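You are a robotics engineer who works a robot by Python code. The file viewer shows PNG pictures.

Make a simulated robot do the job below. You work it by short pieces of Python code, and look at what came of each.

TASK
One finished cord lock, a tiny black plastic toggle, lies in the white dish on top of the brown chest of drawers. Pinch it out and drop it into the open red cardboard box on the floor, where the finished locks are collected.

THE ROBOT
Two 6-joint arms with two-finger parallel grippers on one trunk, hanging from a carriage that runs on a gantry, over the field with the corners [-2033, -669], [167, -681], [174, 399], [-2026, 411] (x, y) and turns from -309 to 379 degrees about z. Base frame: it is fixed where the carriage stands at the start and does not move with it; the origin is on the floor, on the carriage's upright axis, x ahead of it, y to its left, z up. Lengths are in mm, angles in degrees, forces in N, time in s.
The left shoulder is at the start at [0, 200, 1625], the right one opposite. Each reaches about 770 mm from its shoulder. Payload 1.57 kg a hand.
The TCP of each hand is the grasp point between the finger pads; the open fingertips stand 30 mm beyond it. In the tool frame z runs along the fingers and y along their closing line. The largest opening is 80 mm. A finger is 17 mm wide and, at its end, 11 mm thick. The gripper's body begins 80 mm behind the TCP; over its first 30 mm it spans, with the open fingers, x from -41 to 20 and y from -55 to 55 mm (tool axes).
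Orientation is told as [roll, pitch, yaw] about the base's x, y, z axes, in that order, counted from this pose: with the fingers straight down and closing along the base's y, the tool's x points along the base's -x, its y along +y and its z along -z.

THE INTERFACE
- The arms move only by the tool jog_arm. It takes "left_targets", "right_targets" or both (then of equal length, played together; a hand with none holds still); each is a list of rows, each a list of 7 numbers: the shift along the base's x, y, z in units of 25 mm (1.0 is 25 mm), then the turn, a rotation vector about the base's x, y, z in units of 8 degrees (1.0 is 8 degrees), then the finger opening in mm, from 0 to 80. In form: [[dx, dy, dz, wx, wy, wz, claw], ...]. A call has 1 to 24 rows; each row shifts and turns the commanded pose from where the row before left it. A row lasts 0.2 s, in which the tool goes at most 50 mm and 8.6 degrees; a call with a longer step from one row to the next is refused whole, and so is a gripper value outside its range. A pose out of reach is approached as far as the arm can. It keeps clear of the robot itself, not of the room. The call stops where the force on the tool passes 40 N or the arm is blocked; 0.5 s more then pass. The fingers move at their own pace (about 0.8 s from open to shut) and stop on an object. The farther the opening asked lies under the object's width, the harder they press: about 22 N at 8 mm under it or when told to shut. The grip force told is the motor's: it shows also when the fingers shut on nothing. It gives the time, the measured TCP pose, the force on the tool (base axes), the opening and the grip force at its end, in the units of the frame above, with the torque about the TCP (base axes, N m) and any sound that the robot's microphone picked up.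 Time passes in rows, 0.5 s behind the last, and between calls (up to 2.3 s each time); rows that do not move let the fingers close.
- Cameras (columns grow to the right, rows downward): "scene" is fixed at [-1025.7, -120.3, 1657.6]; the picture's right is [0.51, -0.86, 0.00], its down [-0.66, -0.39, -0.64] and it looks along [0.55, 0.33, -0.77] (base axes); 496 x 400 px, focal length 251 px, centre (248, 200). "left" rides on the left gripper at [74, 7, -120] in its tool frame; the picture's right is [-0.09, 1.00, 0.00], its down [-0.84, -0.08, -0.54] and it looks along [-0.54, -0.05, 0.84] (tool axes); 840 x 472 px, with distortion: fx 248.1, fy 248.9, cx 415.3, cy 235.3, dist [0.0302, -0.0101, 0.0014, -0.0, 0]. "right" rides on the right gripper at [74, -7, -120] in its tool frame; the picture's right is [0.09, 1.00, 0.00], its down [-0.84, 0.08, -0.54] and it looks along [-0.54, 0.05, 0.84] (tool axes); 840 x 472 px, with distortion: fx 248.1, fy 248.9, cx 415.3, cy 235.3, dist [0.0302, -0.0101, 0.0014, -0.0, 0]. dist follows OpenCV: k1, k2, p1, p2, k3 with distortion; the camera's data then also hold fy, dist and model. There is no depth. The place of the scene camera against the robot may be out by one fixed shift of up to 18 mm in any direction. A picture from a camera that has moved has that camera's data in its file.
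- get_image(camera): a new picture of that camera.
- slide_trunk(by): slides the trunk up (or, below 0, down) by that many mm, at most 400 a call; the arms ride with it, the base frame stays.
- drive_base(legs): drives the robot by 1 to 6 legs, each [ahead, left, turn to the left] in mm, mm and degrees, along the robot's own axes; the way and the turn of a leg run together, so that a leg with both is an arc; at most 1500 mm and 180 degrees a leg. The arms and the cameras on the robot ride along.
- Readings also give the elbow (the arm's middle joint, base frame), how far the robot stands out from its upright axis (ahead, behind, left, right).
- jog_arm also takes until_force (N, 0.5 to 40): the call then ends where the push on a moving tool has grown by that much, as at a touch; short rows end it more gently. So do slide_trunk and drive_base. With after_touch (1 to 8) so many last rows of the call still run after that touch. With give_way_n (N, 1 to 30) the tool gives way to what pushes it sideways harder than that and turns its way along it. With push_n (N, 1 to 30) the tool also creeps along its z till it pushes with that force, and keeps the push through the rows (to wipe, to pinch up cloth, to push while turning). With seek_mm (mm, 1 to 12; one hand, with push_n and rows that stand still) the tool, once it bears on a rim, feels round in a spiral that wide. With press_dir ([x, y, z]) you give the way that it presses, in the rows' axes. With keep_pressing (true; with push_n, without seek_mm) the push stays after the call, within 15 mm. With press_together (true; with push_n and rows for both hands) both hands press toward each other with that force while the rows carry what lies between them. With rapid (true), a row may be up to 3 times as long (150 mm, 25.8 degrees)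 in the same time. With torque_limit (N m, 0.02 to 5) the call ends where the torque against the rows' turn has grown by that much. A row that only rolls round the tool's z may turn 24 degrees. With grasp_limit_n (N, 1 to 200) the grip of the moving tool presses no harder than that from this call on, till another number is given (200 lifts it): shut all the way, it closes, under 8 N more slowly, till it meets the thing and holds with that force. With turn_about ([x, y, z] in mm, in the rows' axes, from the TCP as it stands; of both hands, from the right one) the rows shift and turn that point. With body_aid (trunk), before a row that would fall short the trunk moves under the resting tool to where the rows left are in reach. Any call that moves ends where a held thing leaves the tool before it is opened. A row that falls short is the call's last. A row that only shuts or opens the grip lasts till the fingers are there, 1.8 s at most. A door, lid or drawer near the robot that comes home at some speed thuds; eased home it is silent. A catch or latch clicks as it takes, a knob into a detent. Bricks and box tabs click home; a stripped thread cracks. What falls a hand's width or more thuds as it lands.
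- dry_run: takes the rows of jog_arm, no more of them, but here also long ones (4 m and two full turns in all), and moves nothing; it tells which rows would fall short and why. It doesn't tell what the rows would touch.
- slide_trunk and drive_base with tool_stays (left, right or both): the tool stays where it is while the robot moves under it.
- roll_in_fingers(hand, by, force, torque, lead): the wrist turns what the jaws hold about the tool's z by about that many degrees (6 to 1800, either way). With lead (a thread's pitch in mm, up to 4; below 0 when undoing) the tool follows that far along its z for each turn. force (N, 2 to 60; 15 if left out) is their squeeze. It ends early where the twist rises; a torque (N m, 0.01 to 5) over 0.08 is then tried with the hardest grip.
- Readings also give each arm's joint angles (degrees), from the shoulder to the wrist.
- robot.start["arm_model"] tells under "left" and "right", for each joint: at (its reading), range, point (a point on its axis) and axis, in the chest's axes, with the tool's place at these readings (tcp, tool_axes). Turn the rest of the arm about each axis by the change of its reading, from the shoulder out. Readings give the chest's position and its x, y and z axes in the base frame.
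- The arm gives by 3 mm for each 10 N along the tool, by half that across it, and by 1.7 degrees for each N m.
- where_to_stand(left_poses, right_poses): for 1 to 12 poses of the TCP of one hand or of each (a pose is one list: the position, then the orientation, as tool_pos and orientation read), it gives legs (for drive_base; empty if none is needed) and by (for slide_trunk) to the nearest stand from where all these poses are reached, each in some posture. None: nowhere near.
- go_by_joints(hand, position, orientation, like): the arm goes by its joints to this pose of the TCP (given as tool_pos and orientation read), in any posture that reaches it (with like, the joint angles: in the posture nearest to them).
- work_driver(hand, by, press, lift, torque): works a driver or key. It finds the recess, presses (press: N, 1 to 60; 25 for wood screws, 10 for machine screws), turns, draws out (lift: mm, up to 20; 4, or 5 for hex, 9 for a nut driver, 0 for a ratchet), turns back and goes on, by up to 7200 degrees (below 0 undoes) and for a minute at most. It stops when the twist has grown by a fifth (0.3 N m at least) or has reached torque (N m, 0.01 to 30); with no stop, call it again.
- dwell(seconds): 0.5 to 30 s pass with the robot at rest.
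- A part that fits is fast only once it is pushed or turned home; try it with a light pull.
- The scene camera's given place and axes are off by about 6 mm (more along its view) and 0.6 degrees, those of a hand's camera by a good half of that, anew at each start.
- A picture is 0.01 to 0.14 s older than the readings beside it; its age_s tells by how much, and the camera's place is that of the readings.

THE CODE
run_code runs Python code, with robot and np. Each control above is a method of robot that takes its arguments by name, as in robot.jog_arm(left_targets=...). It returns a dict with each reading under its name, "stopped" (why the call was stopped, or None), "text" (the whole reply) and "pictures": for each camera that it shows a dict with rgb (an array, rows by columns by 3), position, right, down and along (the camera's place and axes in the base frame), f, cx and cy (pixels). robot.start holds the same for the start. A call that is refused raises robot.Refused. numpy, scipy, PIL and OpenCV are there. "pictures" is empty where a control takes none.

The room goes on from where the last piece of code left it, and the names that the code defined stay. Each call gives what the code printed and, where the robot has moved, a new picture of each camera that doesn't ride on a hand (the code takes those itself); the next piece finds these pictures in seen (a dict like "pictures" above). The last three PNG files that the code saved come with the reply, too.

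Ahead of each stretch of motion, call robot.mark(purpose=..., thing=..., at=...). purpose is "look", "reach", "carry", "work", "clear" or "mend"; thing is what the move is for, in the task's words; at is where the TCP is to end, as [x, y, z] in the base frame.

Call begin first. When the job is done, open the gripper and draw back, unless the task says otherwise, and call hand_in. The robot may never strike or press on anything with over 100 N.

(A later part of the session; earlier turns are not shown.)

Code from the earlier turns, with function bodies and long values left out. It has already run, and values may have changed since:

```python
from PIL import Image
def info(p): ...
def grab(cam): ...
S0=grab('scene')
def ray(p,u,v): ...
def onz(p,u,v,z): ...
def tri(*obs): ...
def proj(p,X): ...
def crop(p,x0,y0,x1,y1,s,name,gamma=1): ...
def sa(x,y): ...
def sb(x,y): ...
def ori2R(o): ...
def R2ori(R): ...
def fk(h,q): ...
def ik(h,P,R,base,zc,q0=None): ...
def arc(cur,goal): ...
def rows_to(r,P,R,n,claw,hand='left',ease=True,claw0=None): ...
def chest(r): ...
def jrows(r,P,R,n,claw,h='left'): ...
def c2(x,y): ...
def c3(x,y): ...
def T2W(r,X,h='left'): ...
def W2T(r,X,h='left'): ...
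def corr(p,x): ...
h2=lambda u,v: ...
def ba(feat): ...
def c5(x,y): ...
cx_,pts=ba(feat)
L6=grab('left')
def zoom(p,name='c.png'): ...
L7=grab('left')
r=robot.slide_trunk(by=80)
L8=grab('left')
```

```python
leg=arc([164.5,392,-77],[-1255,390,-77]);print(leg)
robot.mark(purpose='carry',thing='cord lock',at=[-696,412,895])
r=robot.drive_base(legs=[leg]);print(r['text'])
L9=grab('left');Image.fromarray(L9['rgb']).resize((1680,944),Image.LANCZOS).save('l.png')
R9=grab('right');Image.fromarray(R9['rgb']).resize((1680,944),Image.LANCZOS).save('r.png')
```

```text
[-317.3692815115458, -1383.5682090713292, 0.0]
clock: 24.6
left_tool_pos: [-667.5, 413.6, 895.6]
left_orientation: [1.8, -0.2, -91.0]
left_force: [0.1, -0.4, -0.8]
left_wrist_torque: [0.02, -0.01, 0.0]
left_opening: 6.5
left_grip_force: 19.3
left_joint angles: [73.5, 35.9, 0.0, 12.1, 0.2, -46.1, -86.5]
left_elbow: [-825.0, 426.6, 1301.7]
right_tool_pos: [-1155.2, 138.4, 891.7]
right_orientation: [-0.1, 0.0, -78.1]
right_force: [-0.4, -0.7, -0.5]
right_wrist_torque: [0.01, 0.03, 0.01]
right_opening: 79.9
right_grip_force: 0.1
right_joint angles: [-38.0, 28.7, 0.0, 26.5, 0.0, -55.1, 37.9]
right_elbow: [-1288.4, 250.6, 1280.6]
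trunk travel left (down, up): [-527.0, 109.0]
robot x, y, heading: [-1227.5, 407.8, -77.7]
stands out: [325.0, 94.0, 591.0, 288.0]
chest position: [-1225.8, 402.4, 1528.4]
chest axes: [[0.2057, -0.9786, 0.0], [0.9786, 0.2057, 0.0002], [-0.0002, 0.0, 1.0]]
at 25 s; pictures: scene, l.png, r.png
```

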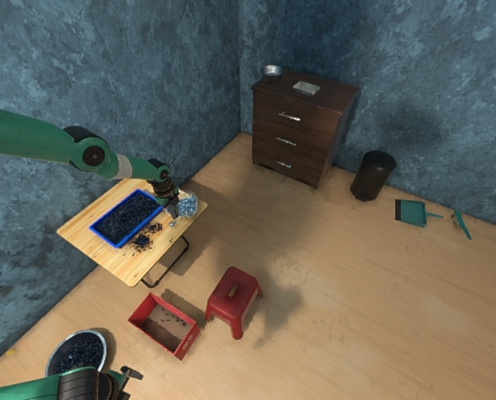

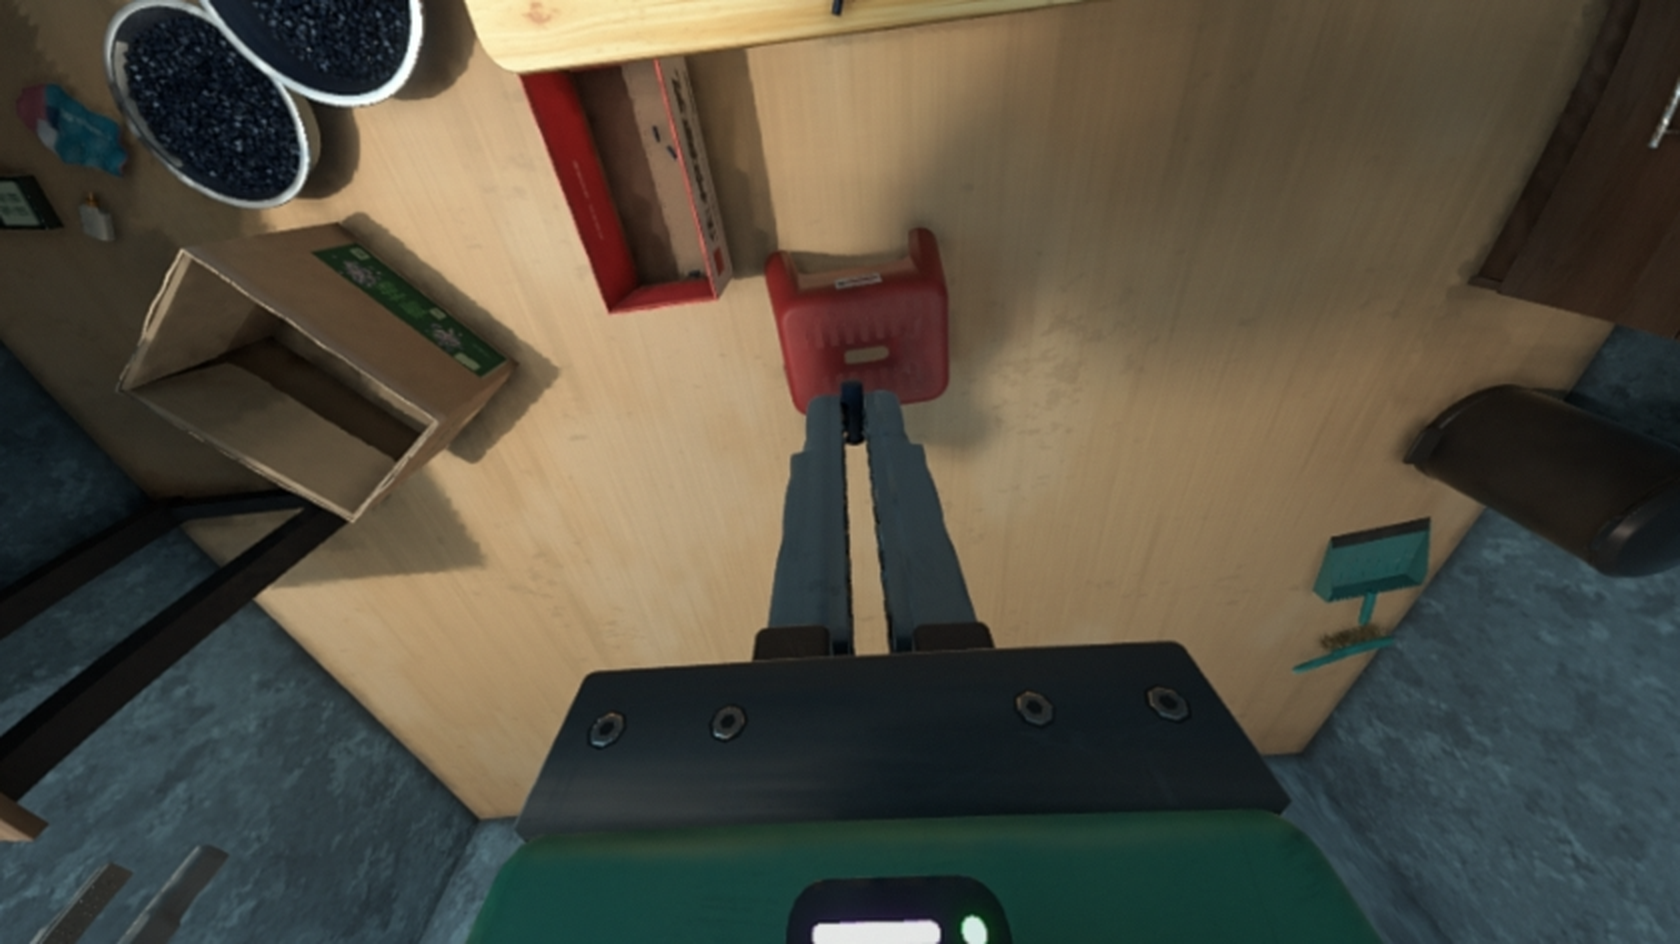

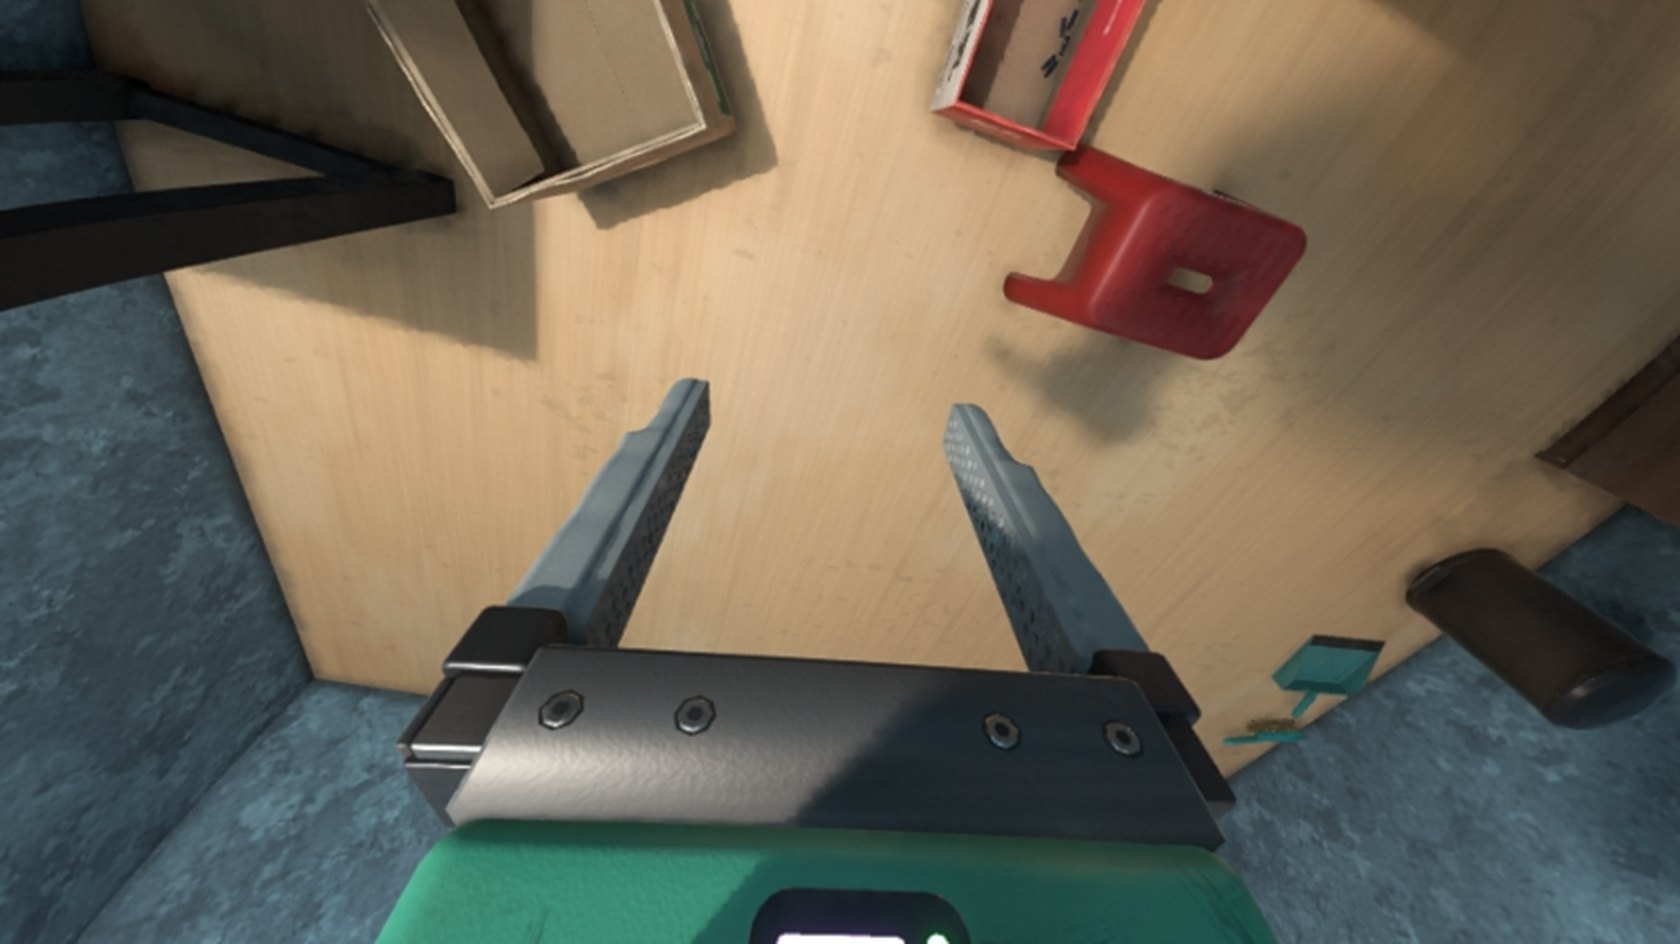

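```python
Lc=corr(L9,cx_)
print('box a',tri((Lc,*h2(610,312)),(R9,*h2(932,110)),(S0,*sb(530,900))))
print('box b',tri((Lc,*h2(718,299)),(R9,*h2(1075,149)),(S0,*sb(727,603))))
print('carton',tri((Lc,*h2(438,420)),(R9,*h2(705,127))),tri((Lc,*h2(353,521)),(R9,*h2(492,207))))
k=tri((Lc,*h2(540,13)),(S0,*sb(184,187)));print('table knot',k)
print('edge',[onz(Lc,*h2(*q),k[0][2]).round() for q in [(515,72),(800,40),(468,5)]])
for P,o in (([-950,450,776],[0,0,-45]),([-950,450,773],[0,0,-45])):
    rows,q,e=jrows(r,P,ori2R(o),11,0);print(q,e,robot.dry_run(left_targets=rows)['text'])
```

```text
box a (array([-1043.3,   302. ,   162.8]), [5.5, 18.1, 17.7])
box b (array([-853.9,  307.5,  188.5]), [3.5, 4.1, 6.0])
carton (array([-1331.5,   181.9,   257.6]), [0.7, 0.7]) (array([-1582.5,     9.7,   263.1]), [1.8, 1.8])
table knot (array([-873.5,  601.3,  489.3]), [5.0, 5.0])
edge [array([-905.,  565.,  489.]), array([-673.,  562.,  489.]), array([-922.,  607.,  489.])]
[ 82.8   7.9   0.    2.   -0.  -10.  -49.6] 5.4 every row is in reach
[ 82.8   7.8   0.    2.   -0.   -9.8 -49.6] 2.5 every row is in reach
at 25 s; pictures: scene
```

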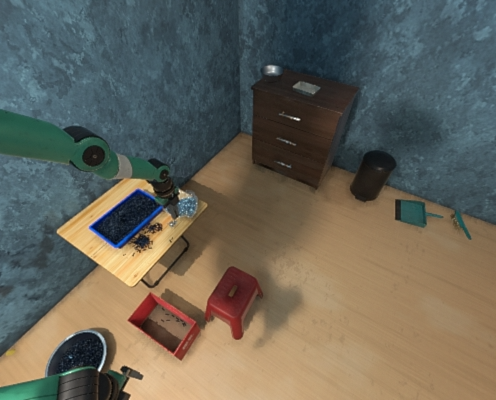

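```python
P=[-947,450,774];o=[0,0,-40]
rr=dict(r);q=list(r['left_joint angles']);q[1]-=2.1;q[3]+=4.8;q[5]-=2.7;rr['left_joint angles']=q
rows,q,e=jrows(rr,P,ori2R(o),11,0);d=robot.dry_run(left_targets=rows);print(q,e,d['text'],np.round(rows,2))
if 'fall short' not in d['text']:
    robot.mark(purpose='carry',thing='cord lock',at=P)
    r=robot.jog_arm(left_targets=rows);print(r['text'])
    L10=grab('left');Image.fromarray(L10['rgb']).resize((1680,944),Image.LANCZOS).save('l.png')
    print(proj(corr(L10,cx_),[r['left_tool_pos'][:2]+[z] for z in (0,185)])*2)
```

```text
[ 82.6   8.1   0.    2.   -0.  -10.2 -44.5] 3.0 every row is in reach [[-0.41  0.13 -0.34 -0.01 -0.    0.28  0.  ]
 [-0.69  0.21 -0.54 -0.01  0.02  0.46  0.  ]
 [-0.94  0.25 -0.66 -0.01  0.03  0.6   0.  ]
 [-1.15  0.26 -0.71 -0.01  0.03  0.7   0.  ]
 [-1.31  0.23 -0.68 -0.01  0.03  0.76  0.  ]
 [-1.39  0.19 -0.6  -0.01  0.03  0.78  0.  ]
 [-1.4   0.13 -0.49 -0.01  0.03  0.76  0.  ]
 [-1.32  0.07 -0.37 -0.    0.03  0.7   0.  ]
 [-1.14  0.02 -0.25 -0.    0.02  0.6   0.  ]
 [-0.88 -0.01 -0.15 -0.    0.02  0.46  0.  ]
 [-0.54 -0.01 -0.07  0.   -0.    0.28  0.  ]]
clock: 27.3
left_tool_pos: [-947.9, 451.6, 773.9]
left_orientation: [0.0, 0.0, -39.8]
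left_force: [0.8, -0.2, 0.6]
left_wrist_torque: [0.02, -0.03, 0.05]
left_opening: 6.5
left_grip_force: 19.0
left_joint angles: [82.9, -5.4, 0.0, 32.5, 0.0, -26.9, -44.6]
left_elbow: [-1025.5, 445.1, 1224.4]
right_tool_pos: [-1155.7, 138.3, 891.8]
right_orientation: [-0.1, 0.0, -78.1]
right_force: [-0.9, -0.4, 0.2]
right_wrist_torque: [0.0, 0.0, -0.03]
right_opening: 79.9
right_grip_force: 0.1
right_joint angles: [-38.0, 28.8, 0.0, 26.2, 0.0, -55.0, 38.0]
right_elbow: [-1285.7, 247.3, 1277.6]
left joints allow a turn about the tool's z of: [130.0, -220.0]
trunk travel left (down, up): [-527.0, 109.0]
robot x, y, heading: [-1227.7, 407.8, -77.7]
stands out: [326.0, 94.0, 326.0, 288.0]
chest position: [-1226.1, 402.3, 1528.5]
chest axes: [[0.2056, -0.9786, 0.0], [0.9786, 0.2056, -0.0001], [0.0001, 0.0, 1.0]]
[[838.68000011 203.88259435]
 [839.62148863 217.87175729]]
at 27 s; pictures: scene, l.png
```

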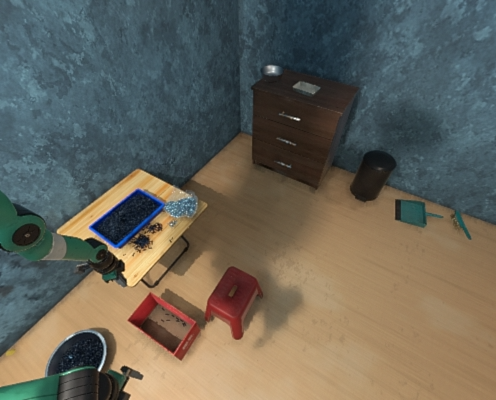

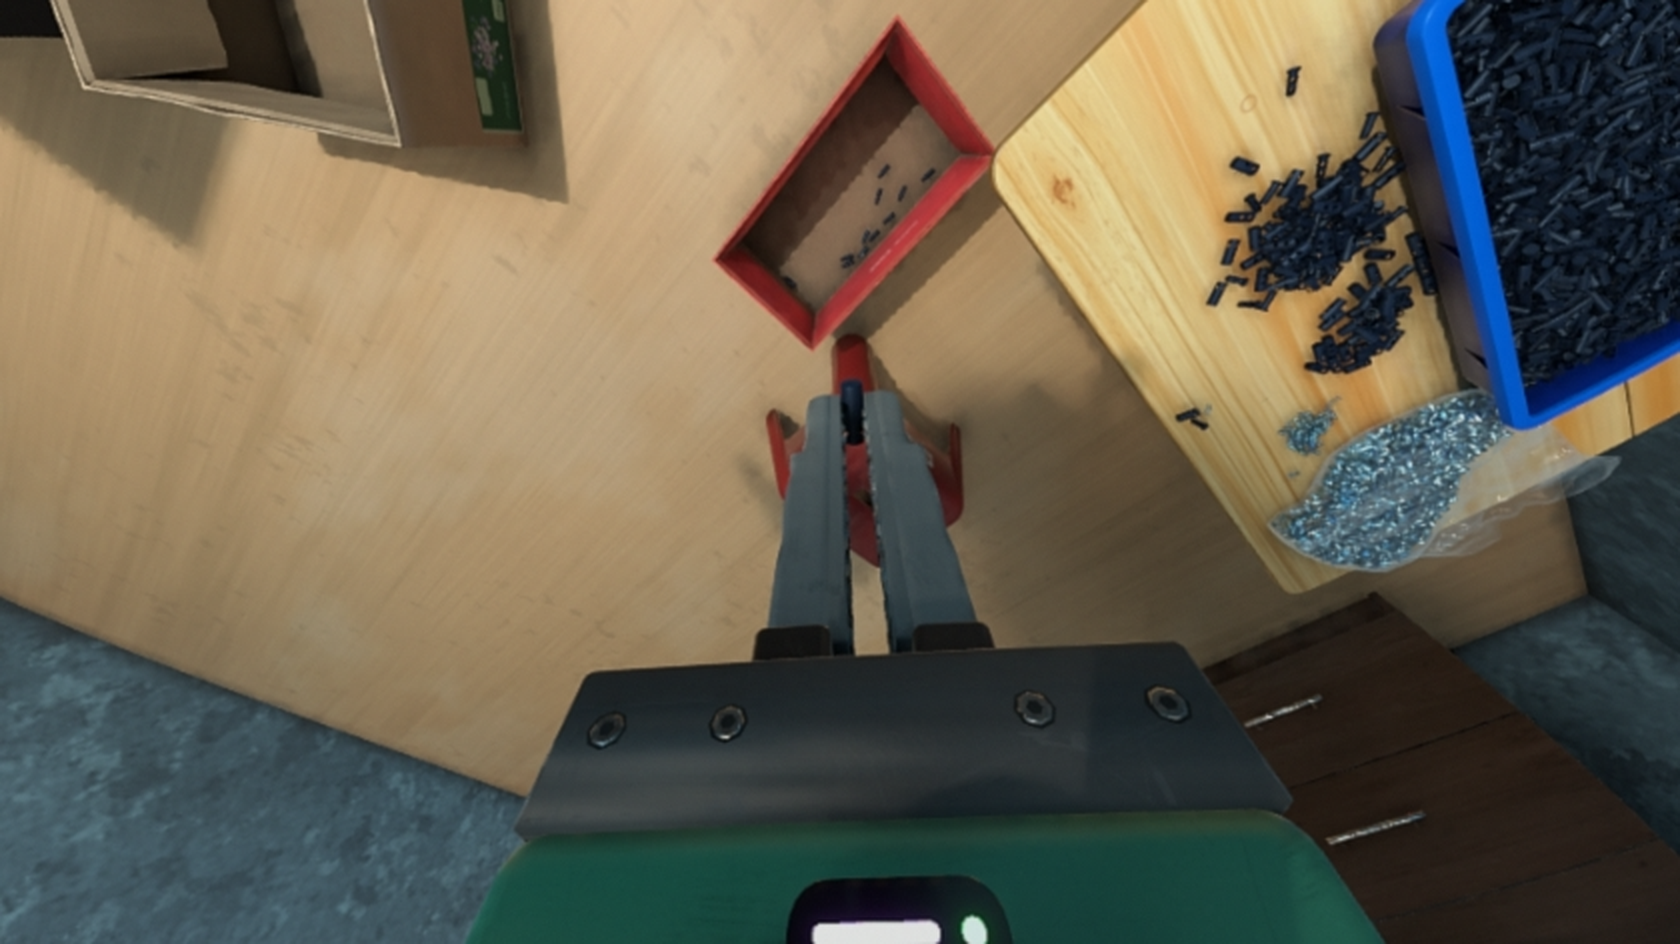

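```python
robot.mark(purpose='carry',thing='cord lock',at=[-948,451,250])
r=robot.slide_trunk(by=-400);print(r['stopped'],r['left_tool_pos'],r['left_force'],r['right_force'])
if not r['stopped']:
    r=robot.slide_trunk(by=-124);print(r['text'])
L11=grab('left');L11['rgb']=np.mean([grab('left')['rgb'].astype(float) for i in range(4)],0).astype(np.uint8)
Image.fromarray(L11['rgb']).resize((1680,944),Image.LANCZOS).save('l.png')
print(proj(corr(L11,cx_),[r['left_tool_pos'][:2]+[z] for z in (0,185)])*2)
```

```text
None [-947.7, 451.8, 373.7] [-0.2, 0.3, 0.5] [0.2, 0.3, -0.7]
clock: 34.6
left_tool_pos: [-946.8, 451.6, 249.5]
left_orientation: [0.0, 0.0, -39.8]
left_force: [-0.5, -0.2, 0.3]
left_wrist_torque: [0.0, 0.03, -0.05]
left_opening: 6.5
left_grip_force: 19.0
left_joint angles: [83.1, -5.5, 0.0, 32.9, 0.0, -27.3, -44.8]
left_elbow: [-1027.3, 445.2, 698.3]
right_tool_pos: [-1154.5, 136.5, 366.4]
right_orientation: [-0.1, 0.0, -78.1]
right_force: [-0.2, 0.1, 0.7]
right_wrist_torque: [0.0, 0.01, -0.02]
right_opening: 79.9
right_grip_force: 0.0
right_joint angles: [-37.9, 28.6, 0.0, 26.8, 0.0, -55.3, 37.9]
right_elbow: [-1286.9, 249.8, 751.7]
trunk travel left (down, up): [-3.0, 633.0]
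robot x, y, heading: [-1227.6, 407.7, -77.7]
stands out: [326.0, 94.0, 328.0, 288.0]
chest position: [-1225.1, 403.2, 1004.4]
chest axes: [[0.2057, -0.9786, 0.0003], [0.9786, 0.2057, 0.0004], [-0.0005, 0.0002, 1.0]]
[[843.04557197 275.85906798]
 [850.05277879 377.12808789]]
at 35 s; pictures: scene, l.png
```

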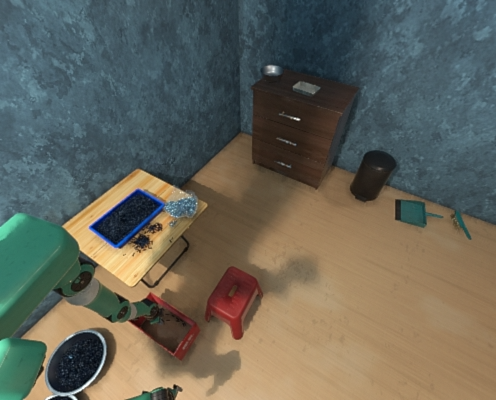

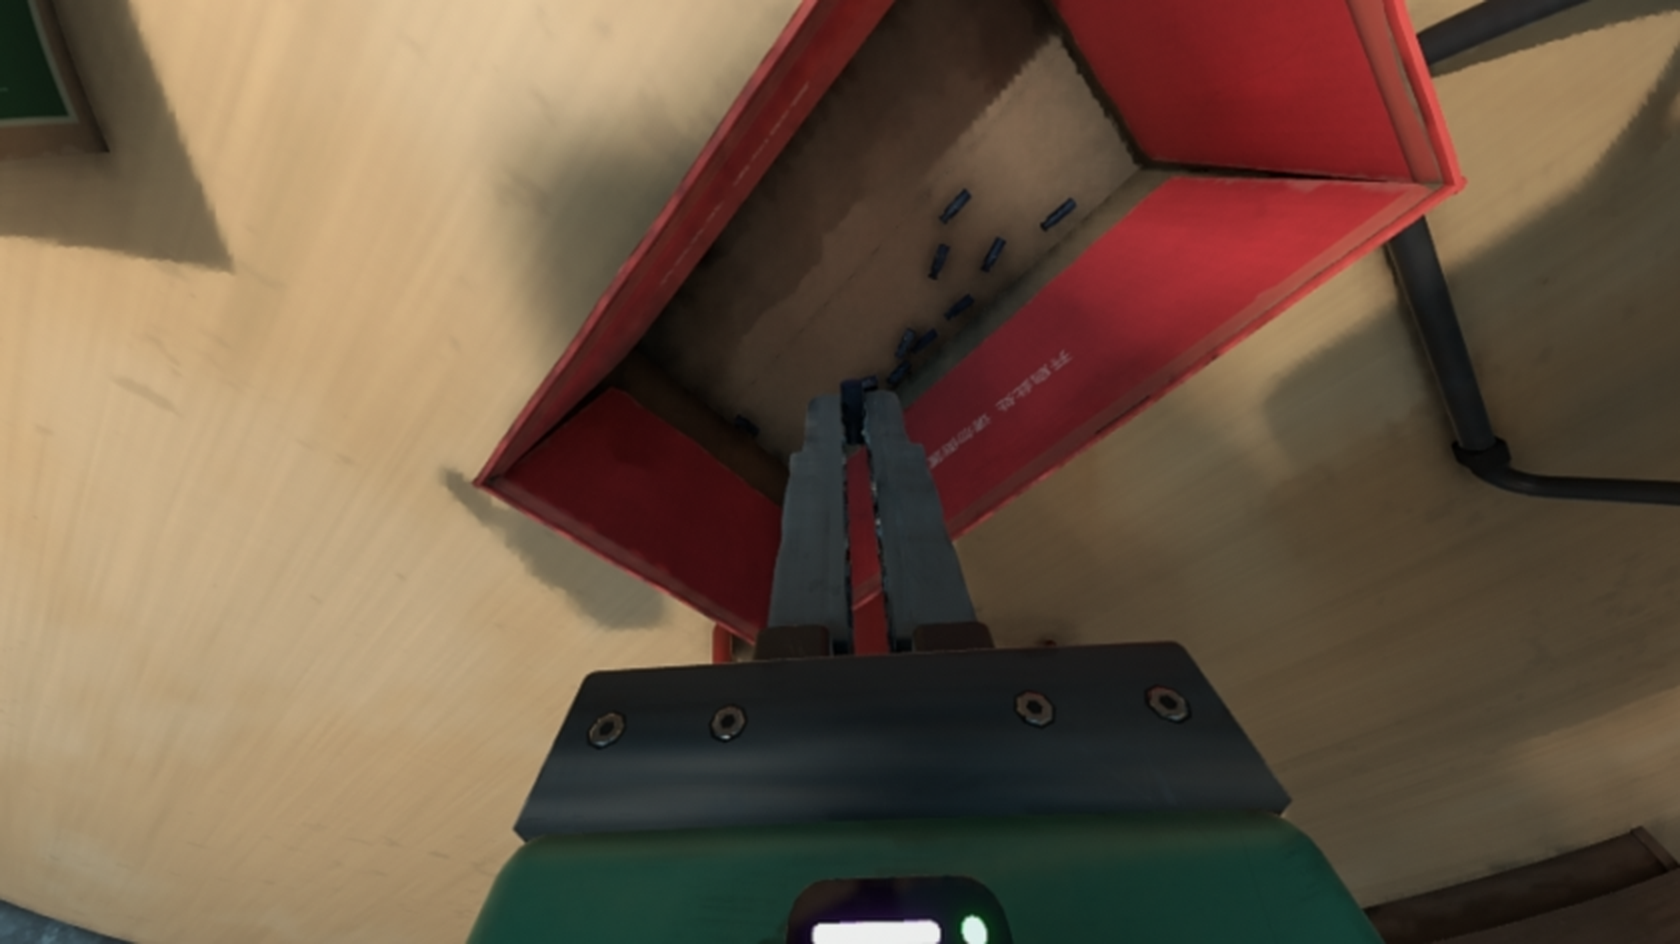

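```python
robot.mark(purpose='clear',thing='cord lock',at=[-947,452,250])
r=robot.jog_arm(left_targets=[[0,0,0,0,0,0,50]]);print(r['text'])
L12=grab('left')
Image.fromarray(L12['rgb']).resize((1680,944),Image.LANCZOS).save('l.png')
```

```text
clock: 35.3
left_tool_pos: [-950.0, 451.8, 249.6]
left_orientation: [0.1, -0.1, -39.9]
left_force: [0.0, 0.2, -0.4]
left_mean force: [0.16, -0.16, -0.13]
left_wrist_torque: [-0.05, -0.02, 0.01]
left_opening: 49.9
left_grip_force: 0.0
left_joint angles: [82.8, -5.7, 0.0, 33.3, -0.1, -27.5, -44.5]
left_elbow: [-1027.3, 446.1, 697.2]
right_tool_pos: [-1155.6, 137.6, 367.1]
right_orientation: [-0.1, 0.0, -78.1]
right_force: [-0.9, 0.3, 0.2]
right_mean force: [0.04, -0.04, 0.1]
right_wrist_torque: [0.01, 0.0, 0.02]
right_opening: 79.9
right_grip_force: 0.1
right_joint angles: [-37.9, 28.6, 0.0, 26.6, 0.0, -55.2, 37.9]
right_elbow: [-1286.9, 249.8, 751.7]
left joints allow a turn about the tool's z of: [130.0, -220.0]
trunk travel left (down, up): [-3.0, 633.0]
robot x, y, heading: [-1227.7, 407.8, -77.7]
stands out: [326.0, 94.0, 327.0, 288.0]
chest position: [-1226.4, 402.8, 1002.8]
chest axes: [[0.2056, -0.9786, 0.0], [0.9786, 0.2056, 0.0], [0.0, 0.0, 1.0]]
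heard: thud
at 35 s; pictures: scene, l.png
```

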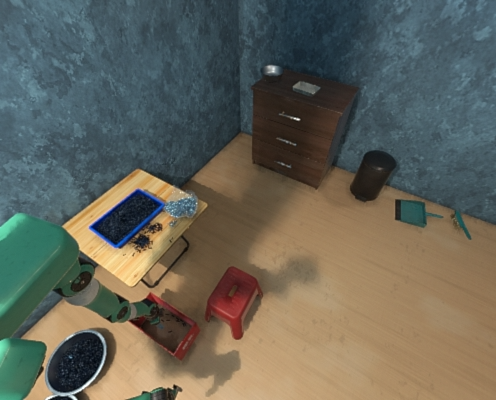

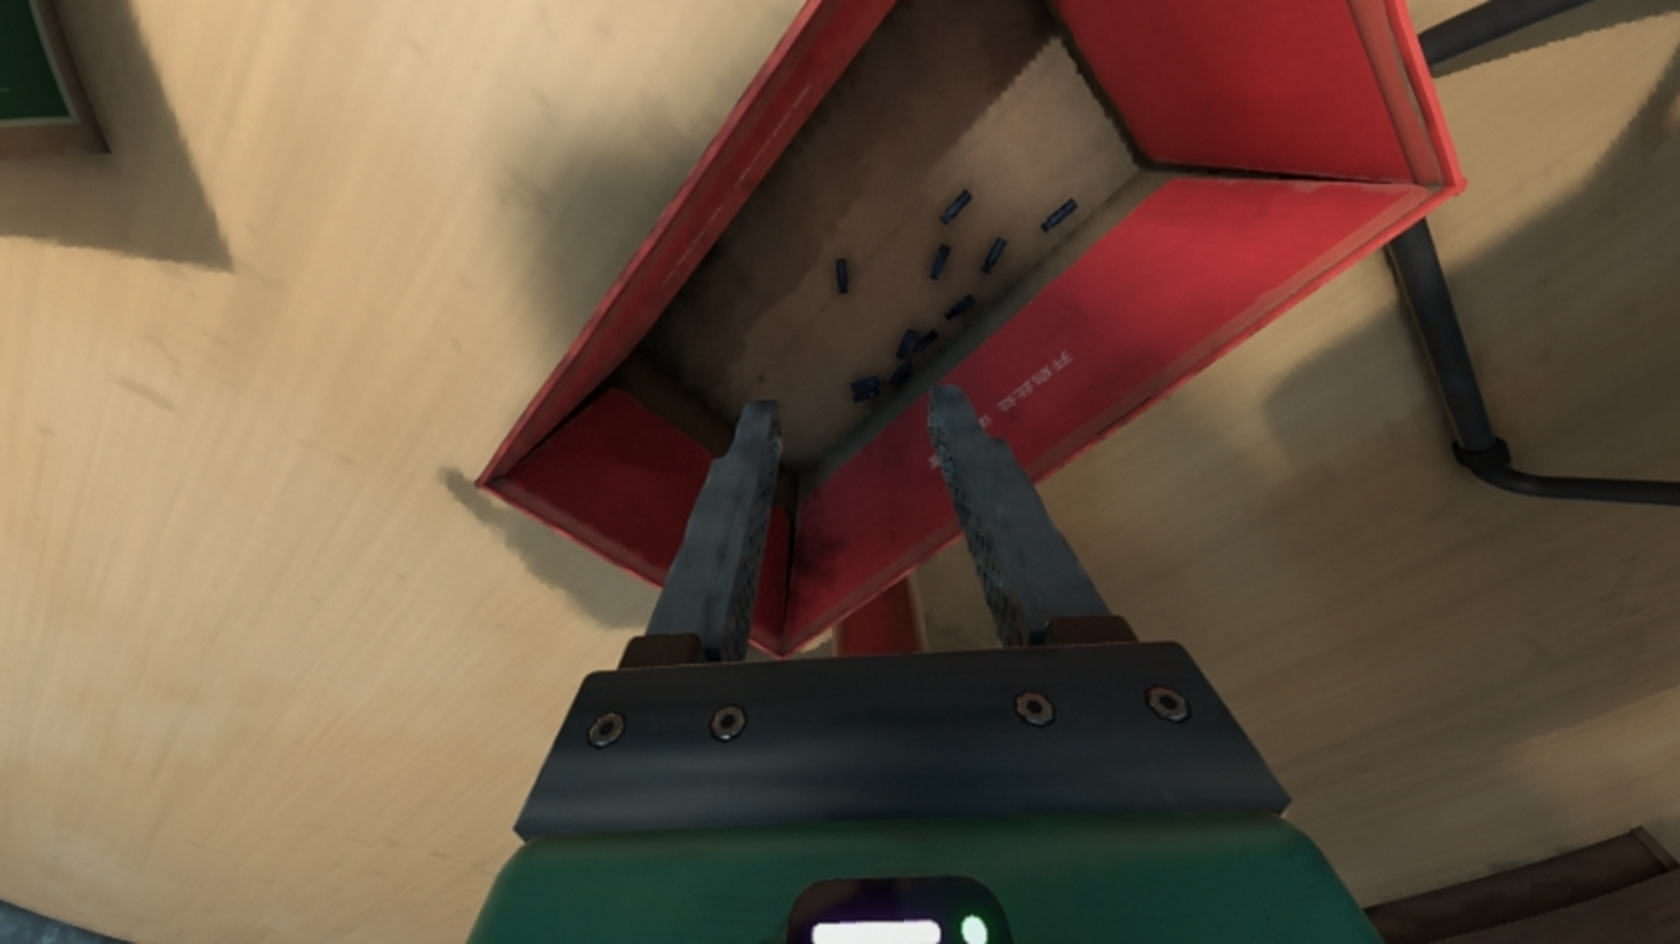

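```python
robot.mark(purpose='clear',thing='red cardboard box',at=[-948,452,600])
r=robot.slide_trunk(by=350);print(r['text'])
L13=grab('left')
Image.fromarray(L13['rgb']).resize((1680,944),Image.LANCZOS).save('l.png')
```

```text
clock: 39.7
left_tool_pos: [-948.0, 451.6, 598.6]
left_orientation: [0.1, -0.1, -39.9]
left_force: [0.0, 0.1, 0.5]
left_wrist_torque: [0.02, 0.03, 0.01]
left_opening: 49.9
left_grip_force: 0.1
left_joint angles: [83.1, -5.2, 0.0, 32.0, 0.0, -26.7, -44.8]
left_elbow: [-1022.4, 446.0, 1051.2]
right_tool_pos: [-1155.2, 136.9, 716.2]
right_orientation: [-0.1, 0.0, -78.1]
right_force: [-0.1, -0.1, 0.1]
right_wrist_torque: [0.01, 0.0, 0.06]
right_opening: 79.9
right_grip_force: 0.0
right_joint angles: [-37.9, 28.8, 0.0, 25.9, 0.0, -54.7, 37.9]
right_elbow: [-1288.3, 246.9, 1103.6]
trunk travel left (down, up): [-353.0, 283.0]
robot x, y, heading: [-1227.7, 407.8, -77.7]
stands out: [325.0, 94.0, 327.0, 288.0]
chest position: [-1225.9, 403.6, 1352.9]
chest axes: [[0.2056, -0.9786, 0.0], [0.9786, 0.2056, 0.0], [0.0, 0.0, 1.0]]
at 40 s; pictures: scene, l.png
```

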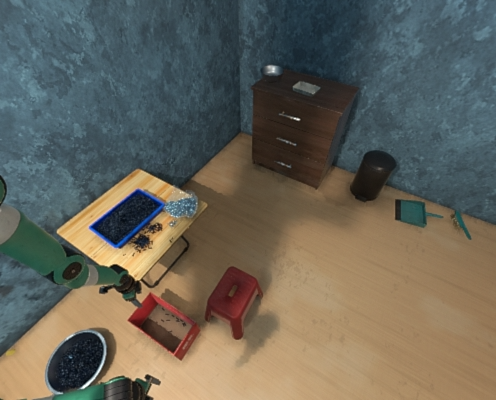

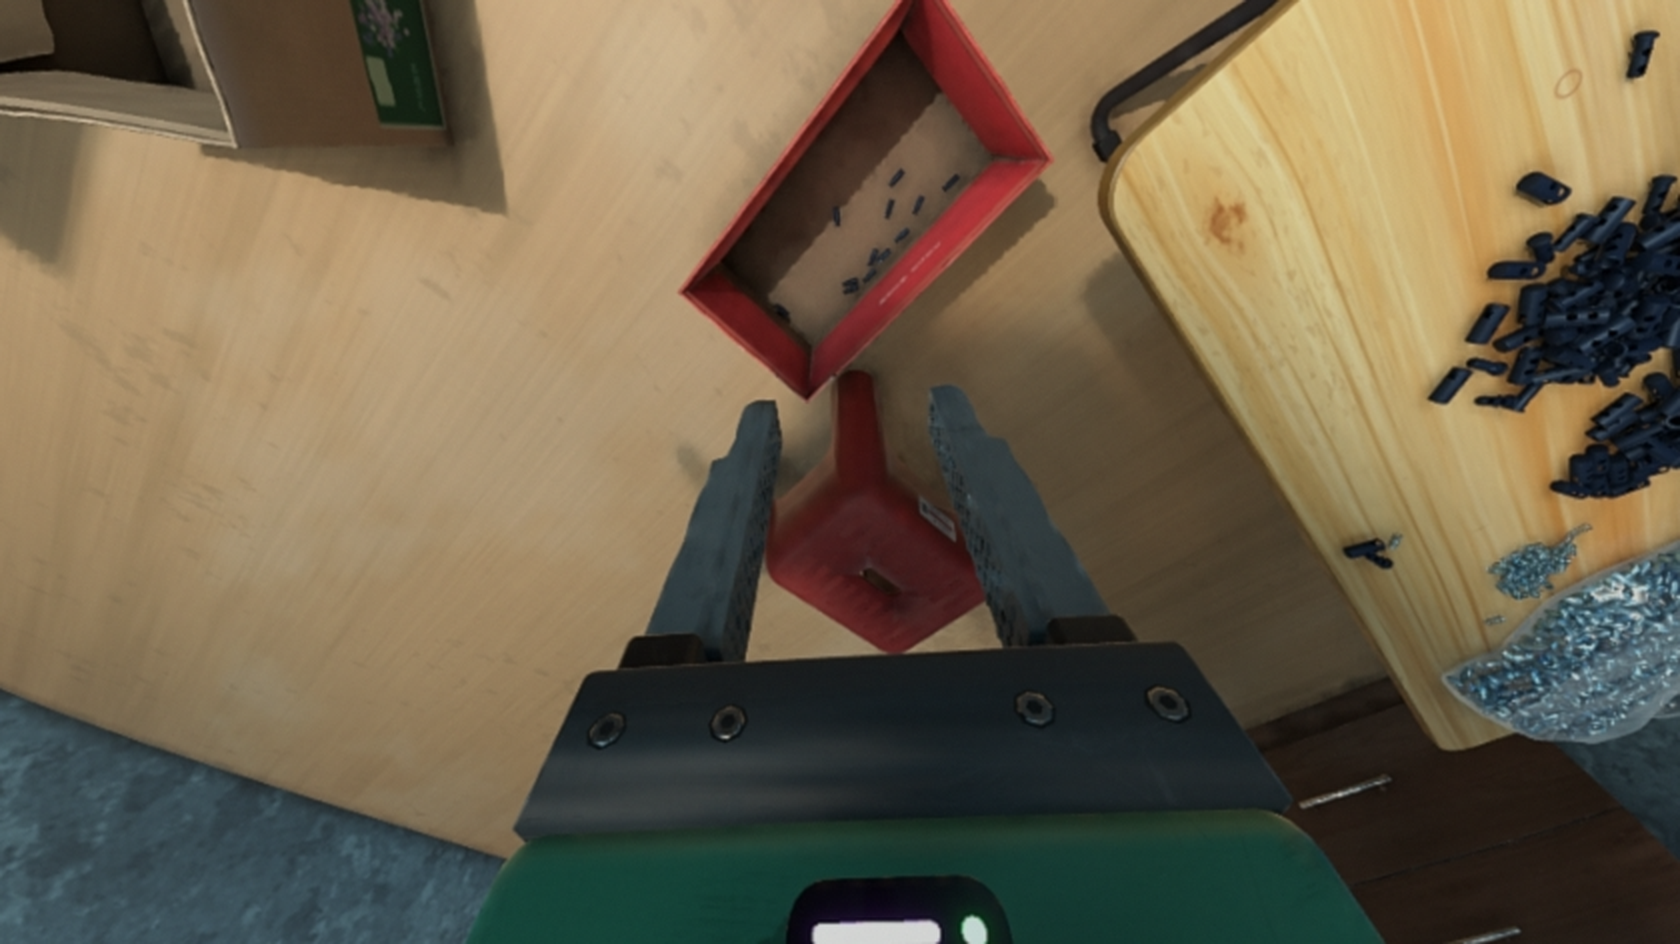

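Request:
hand_in()

```text
Handed in.
```

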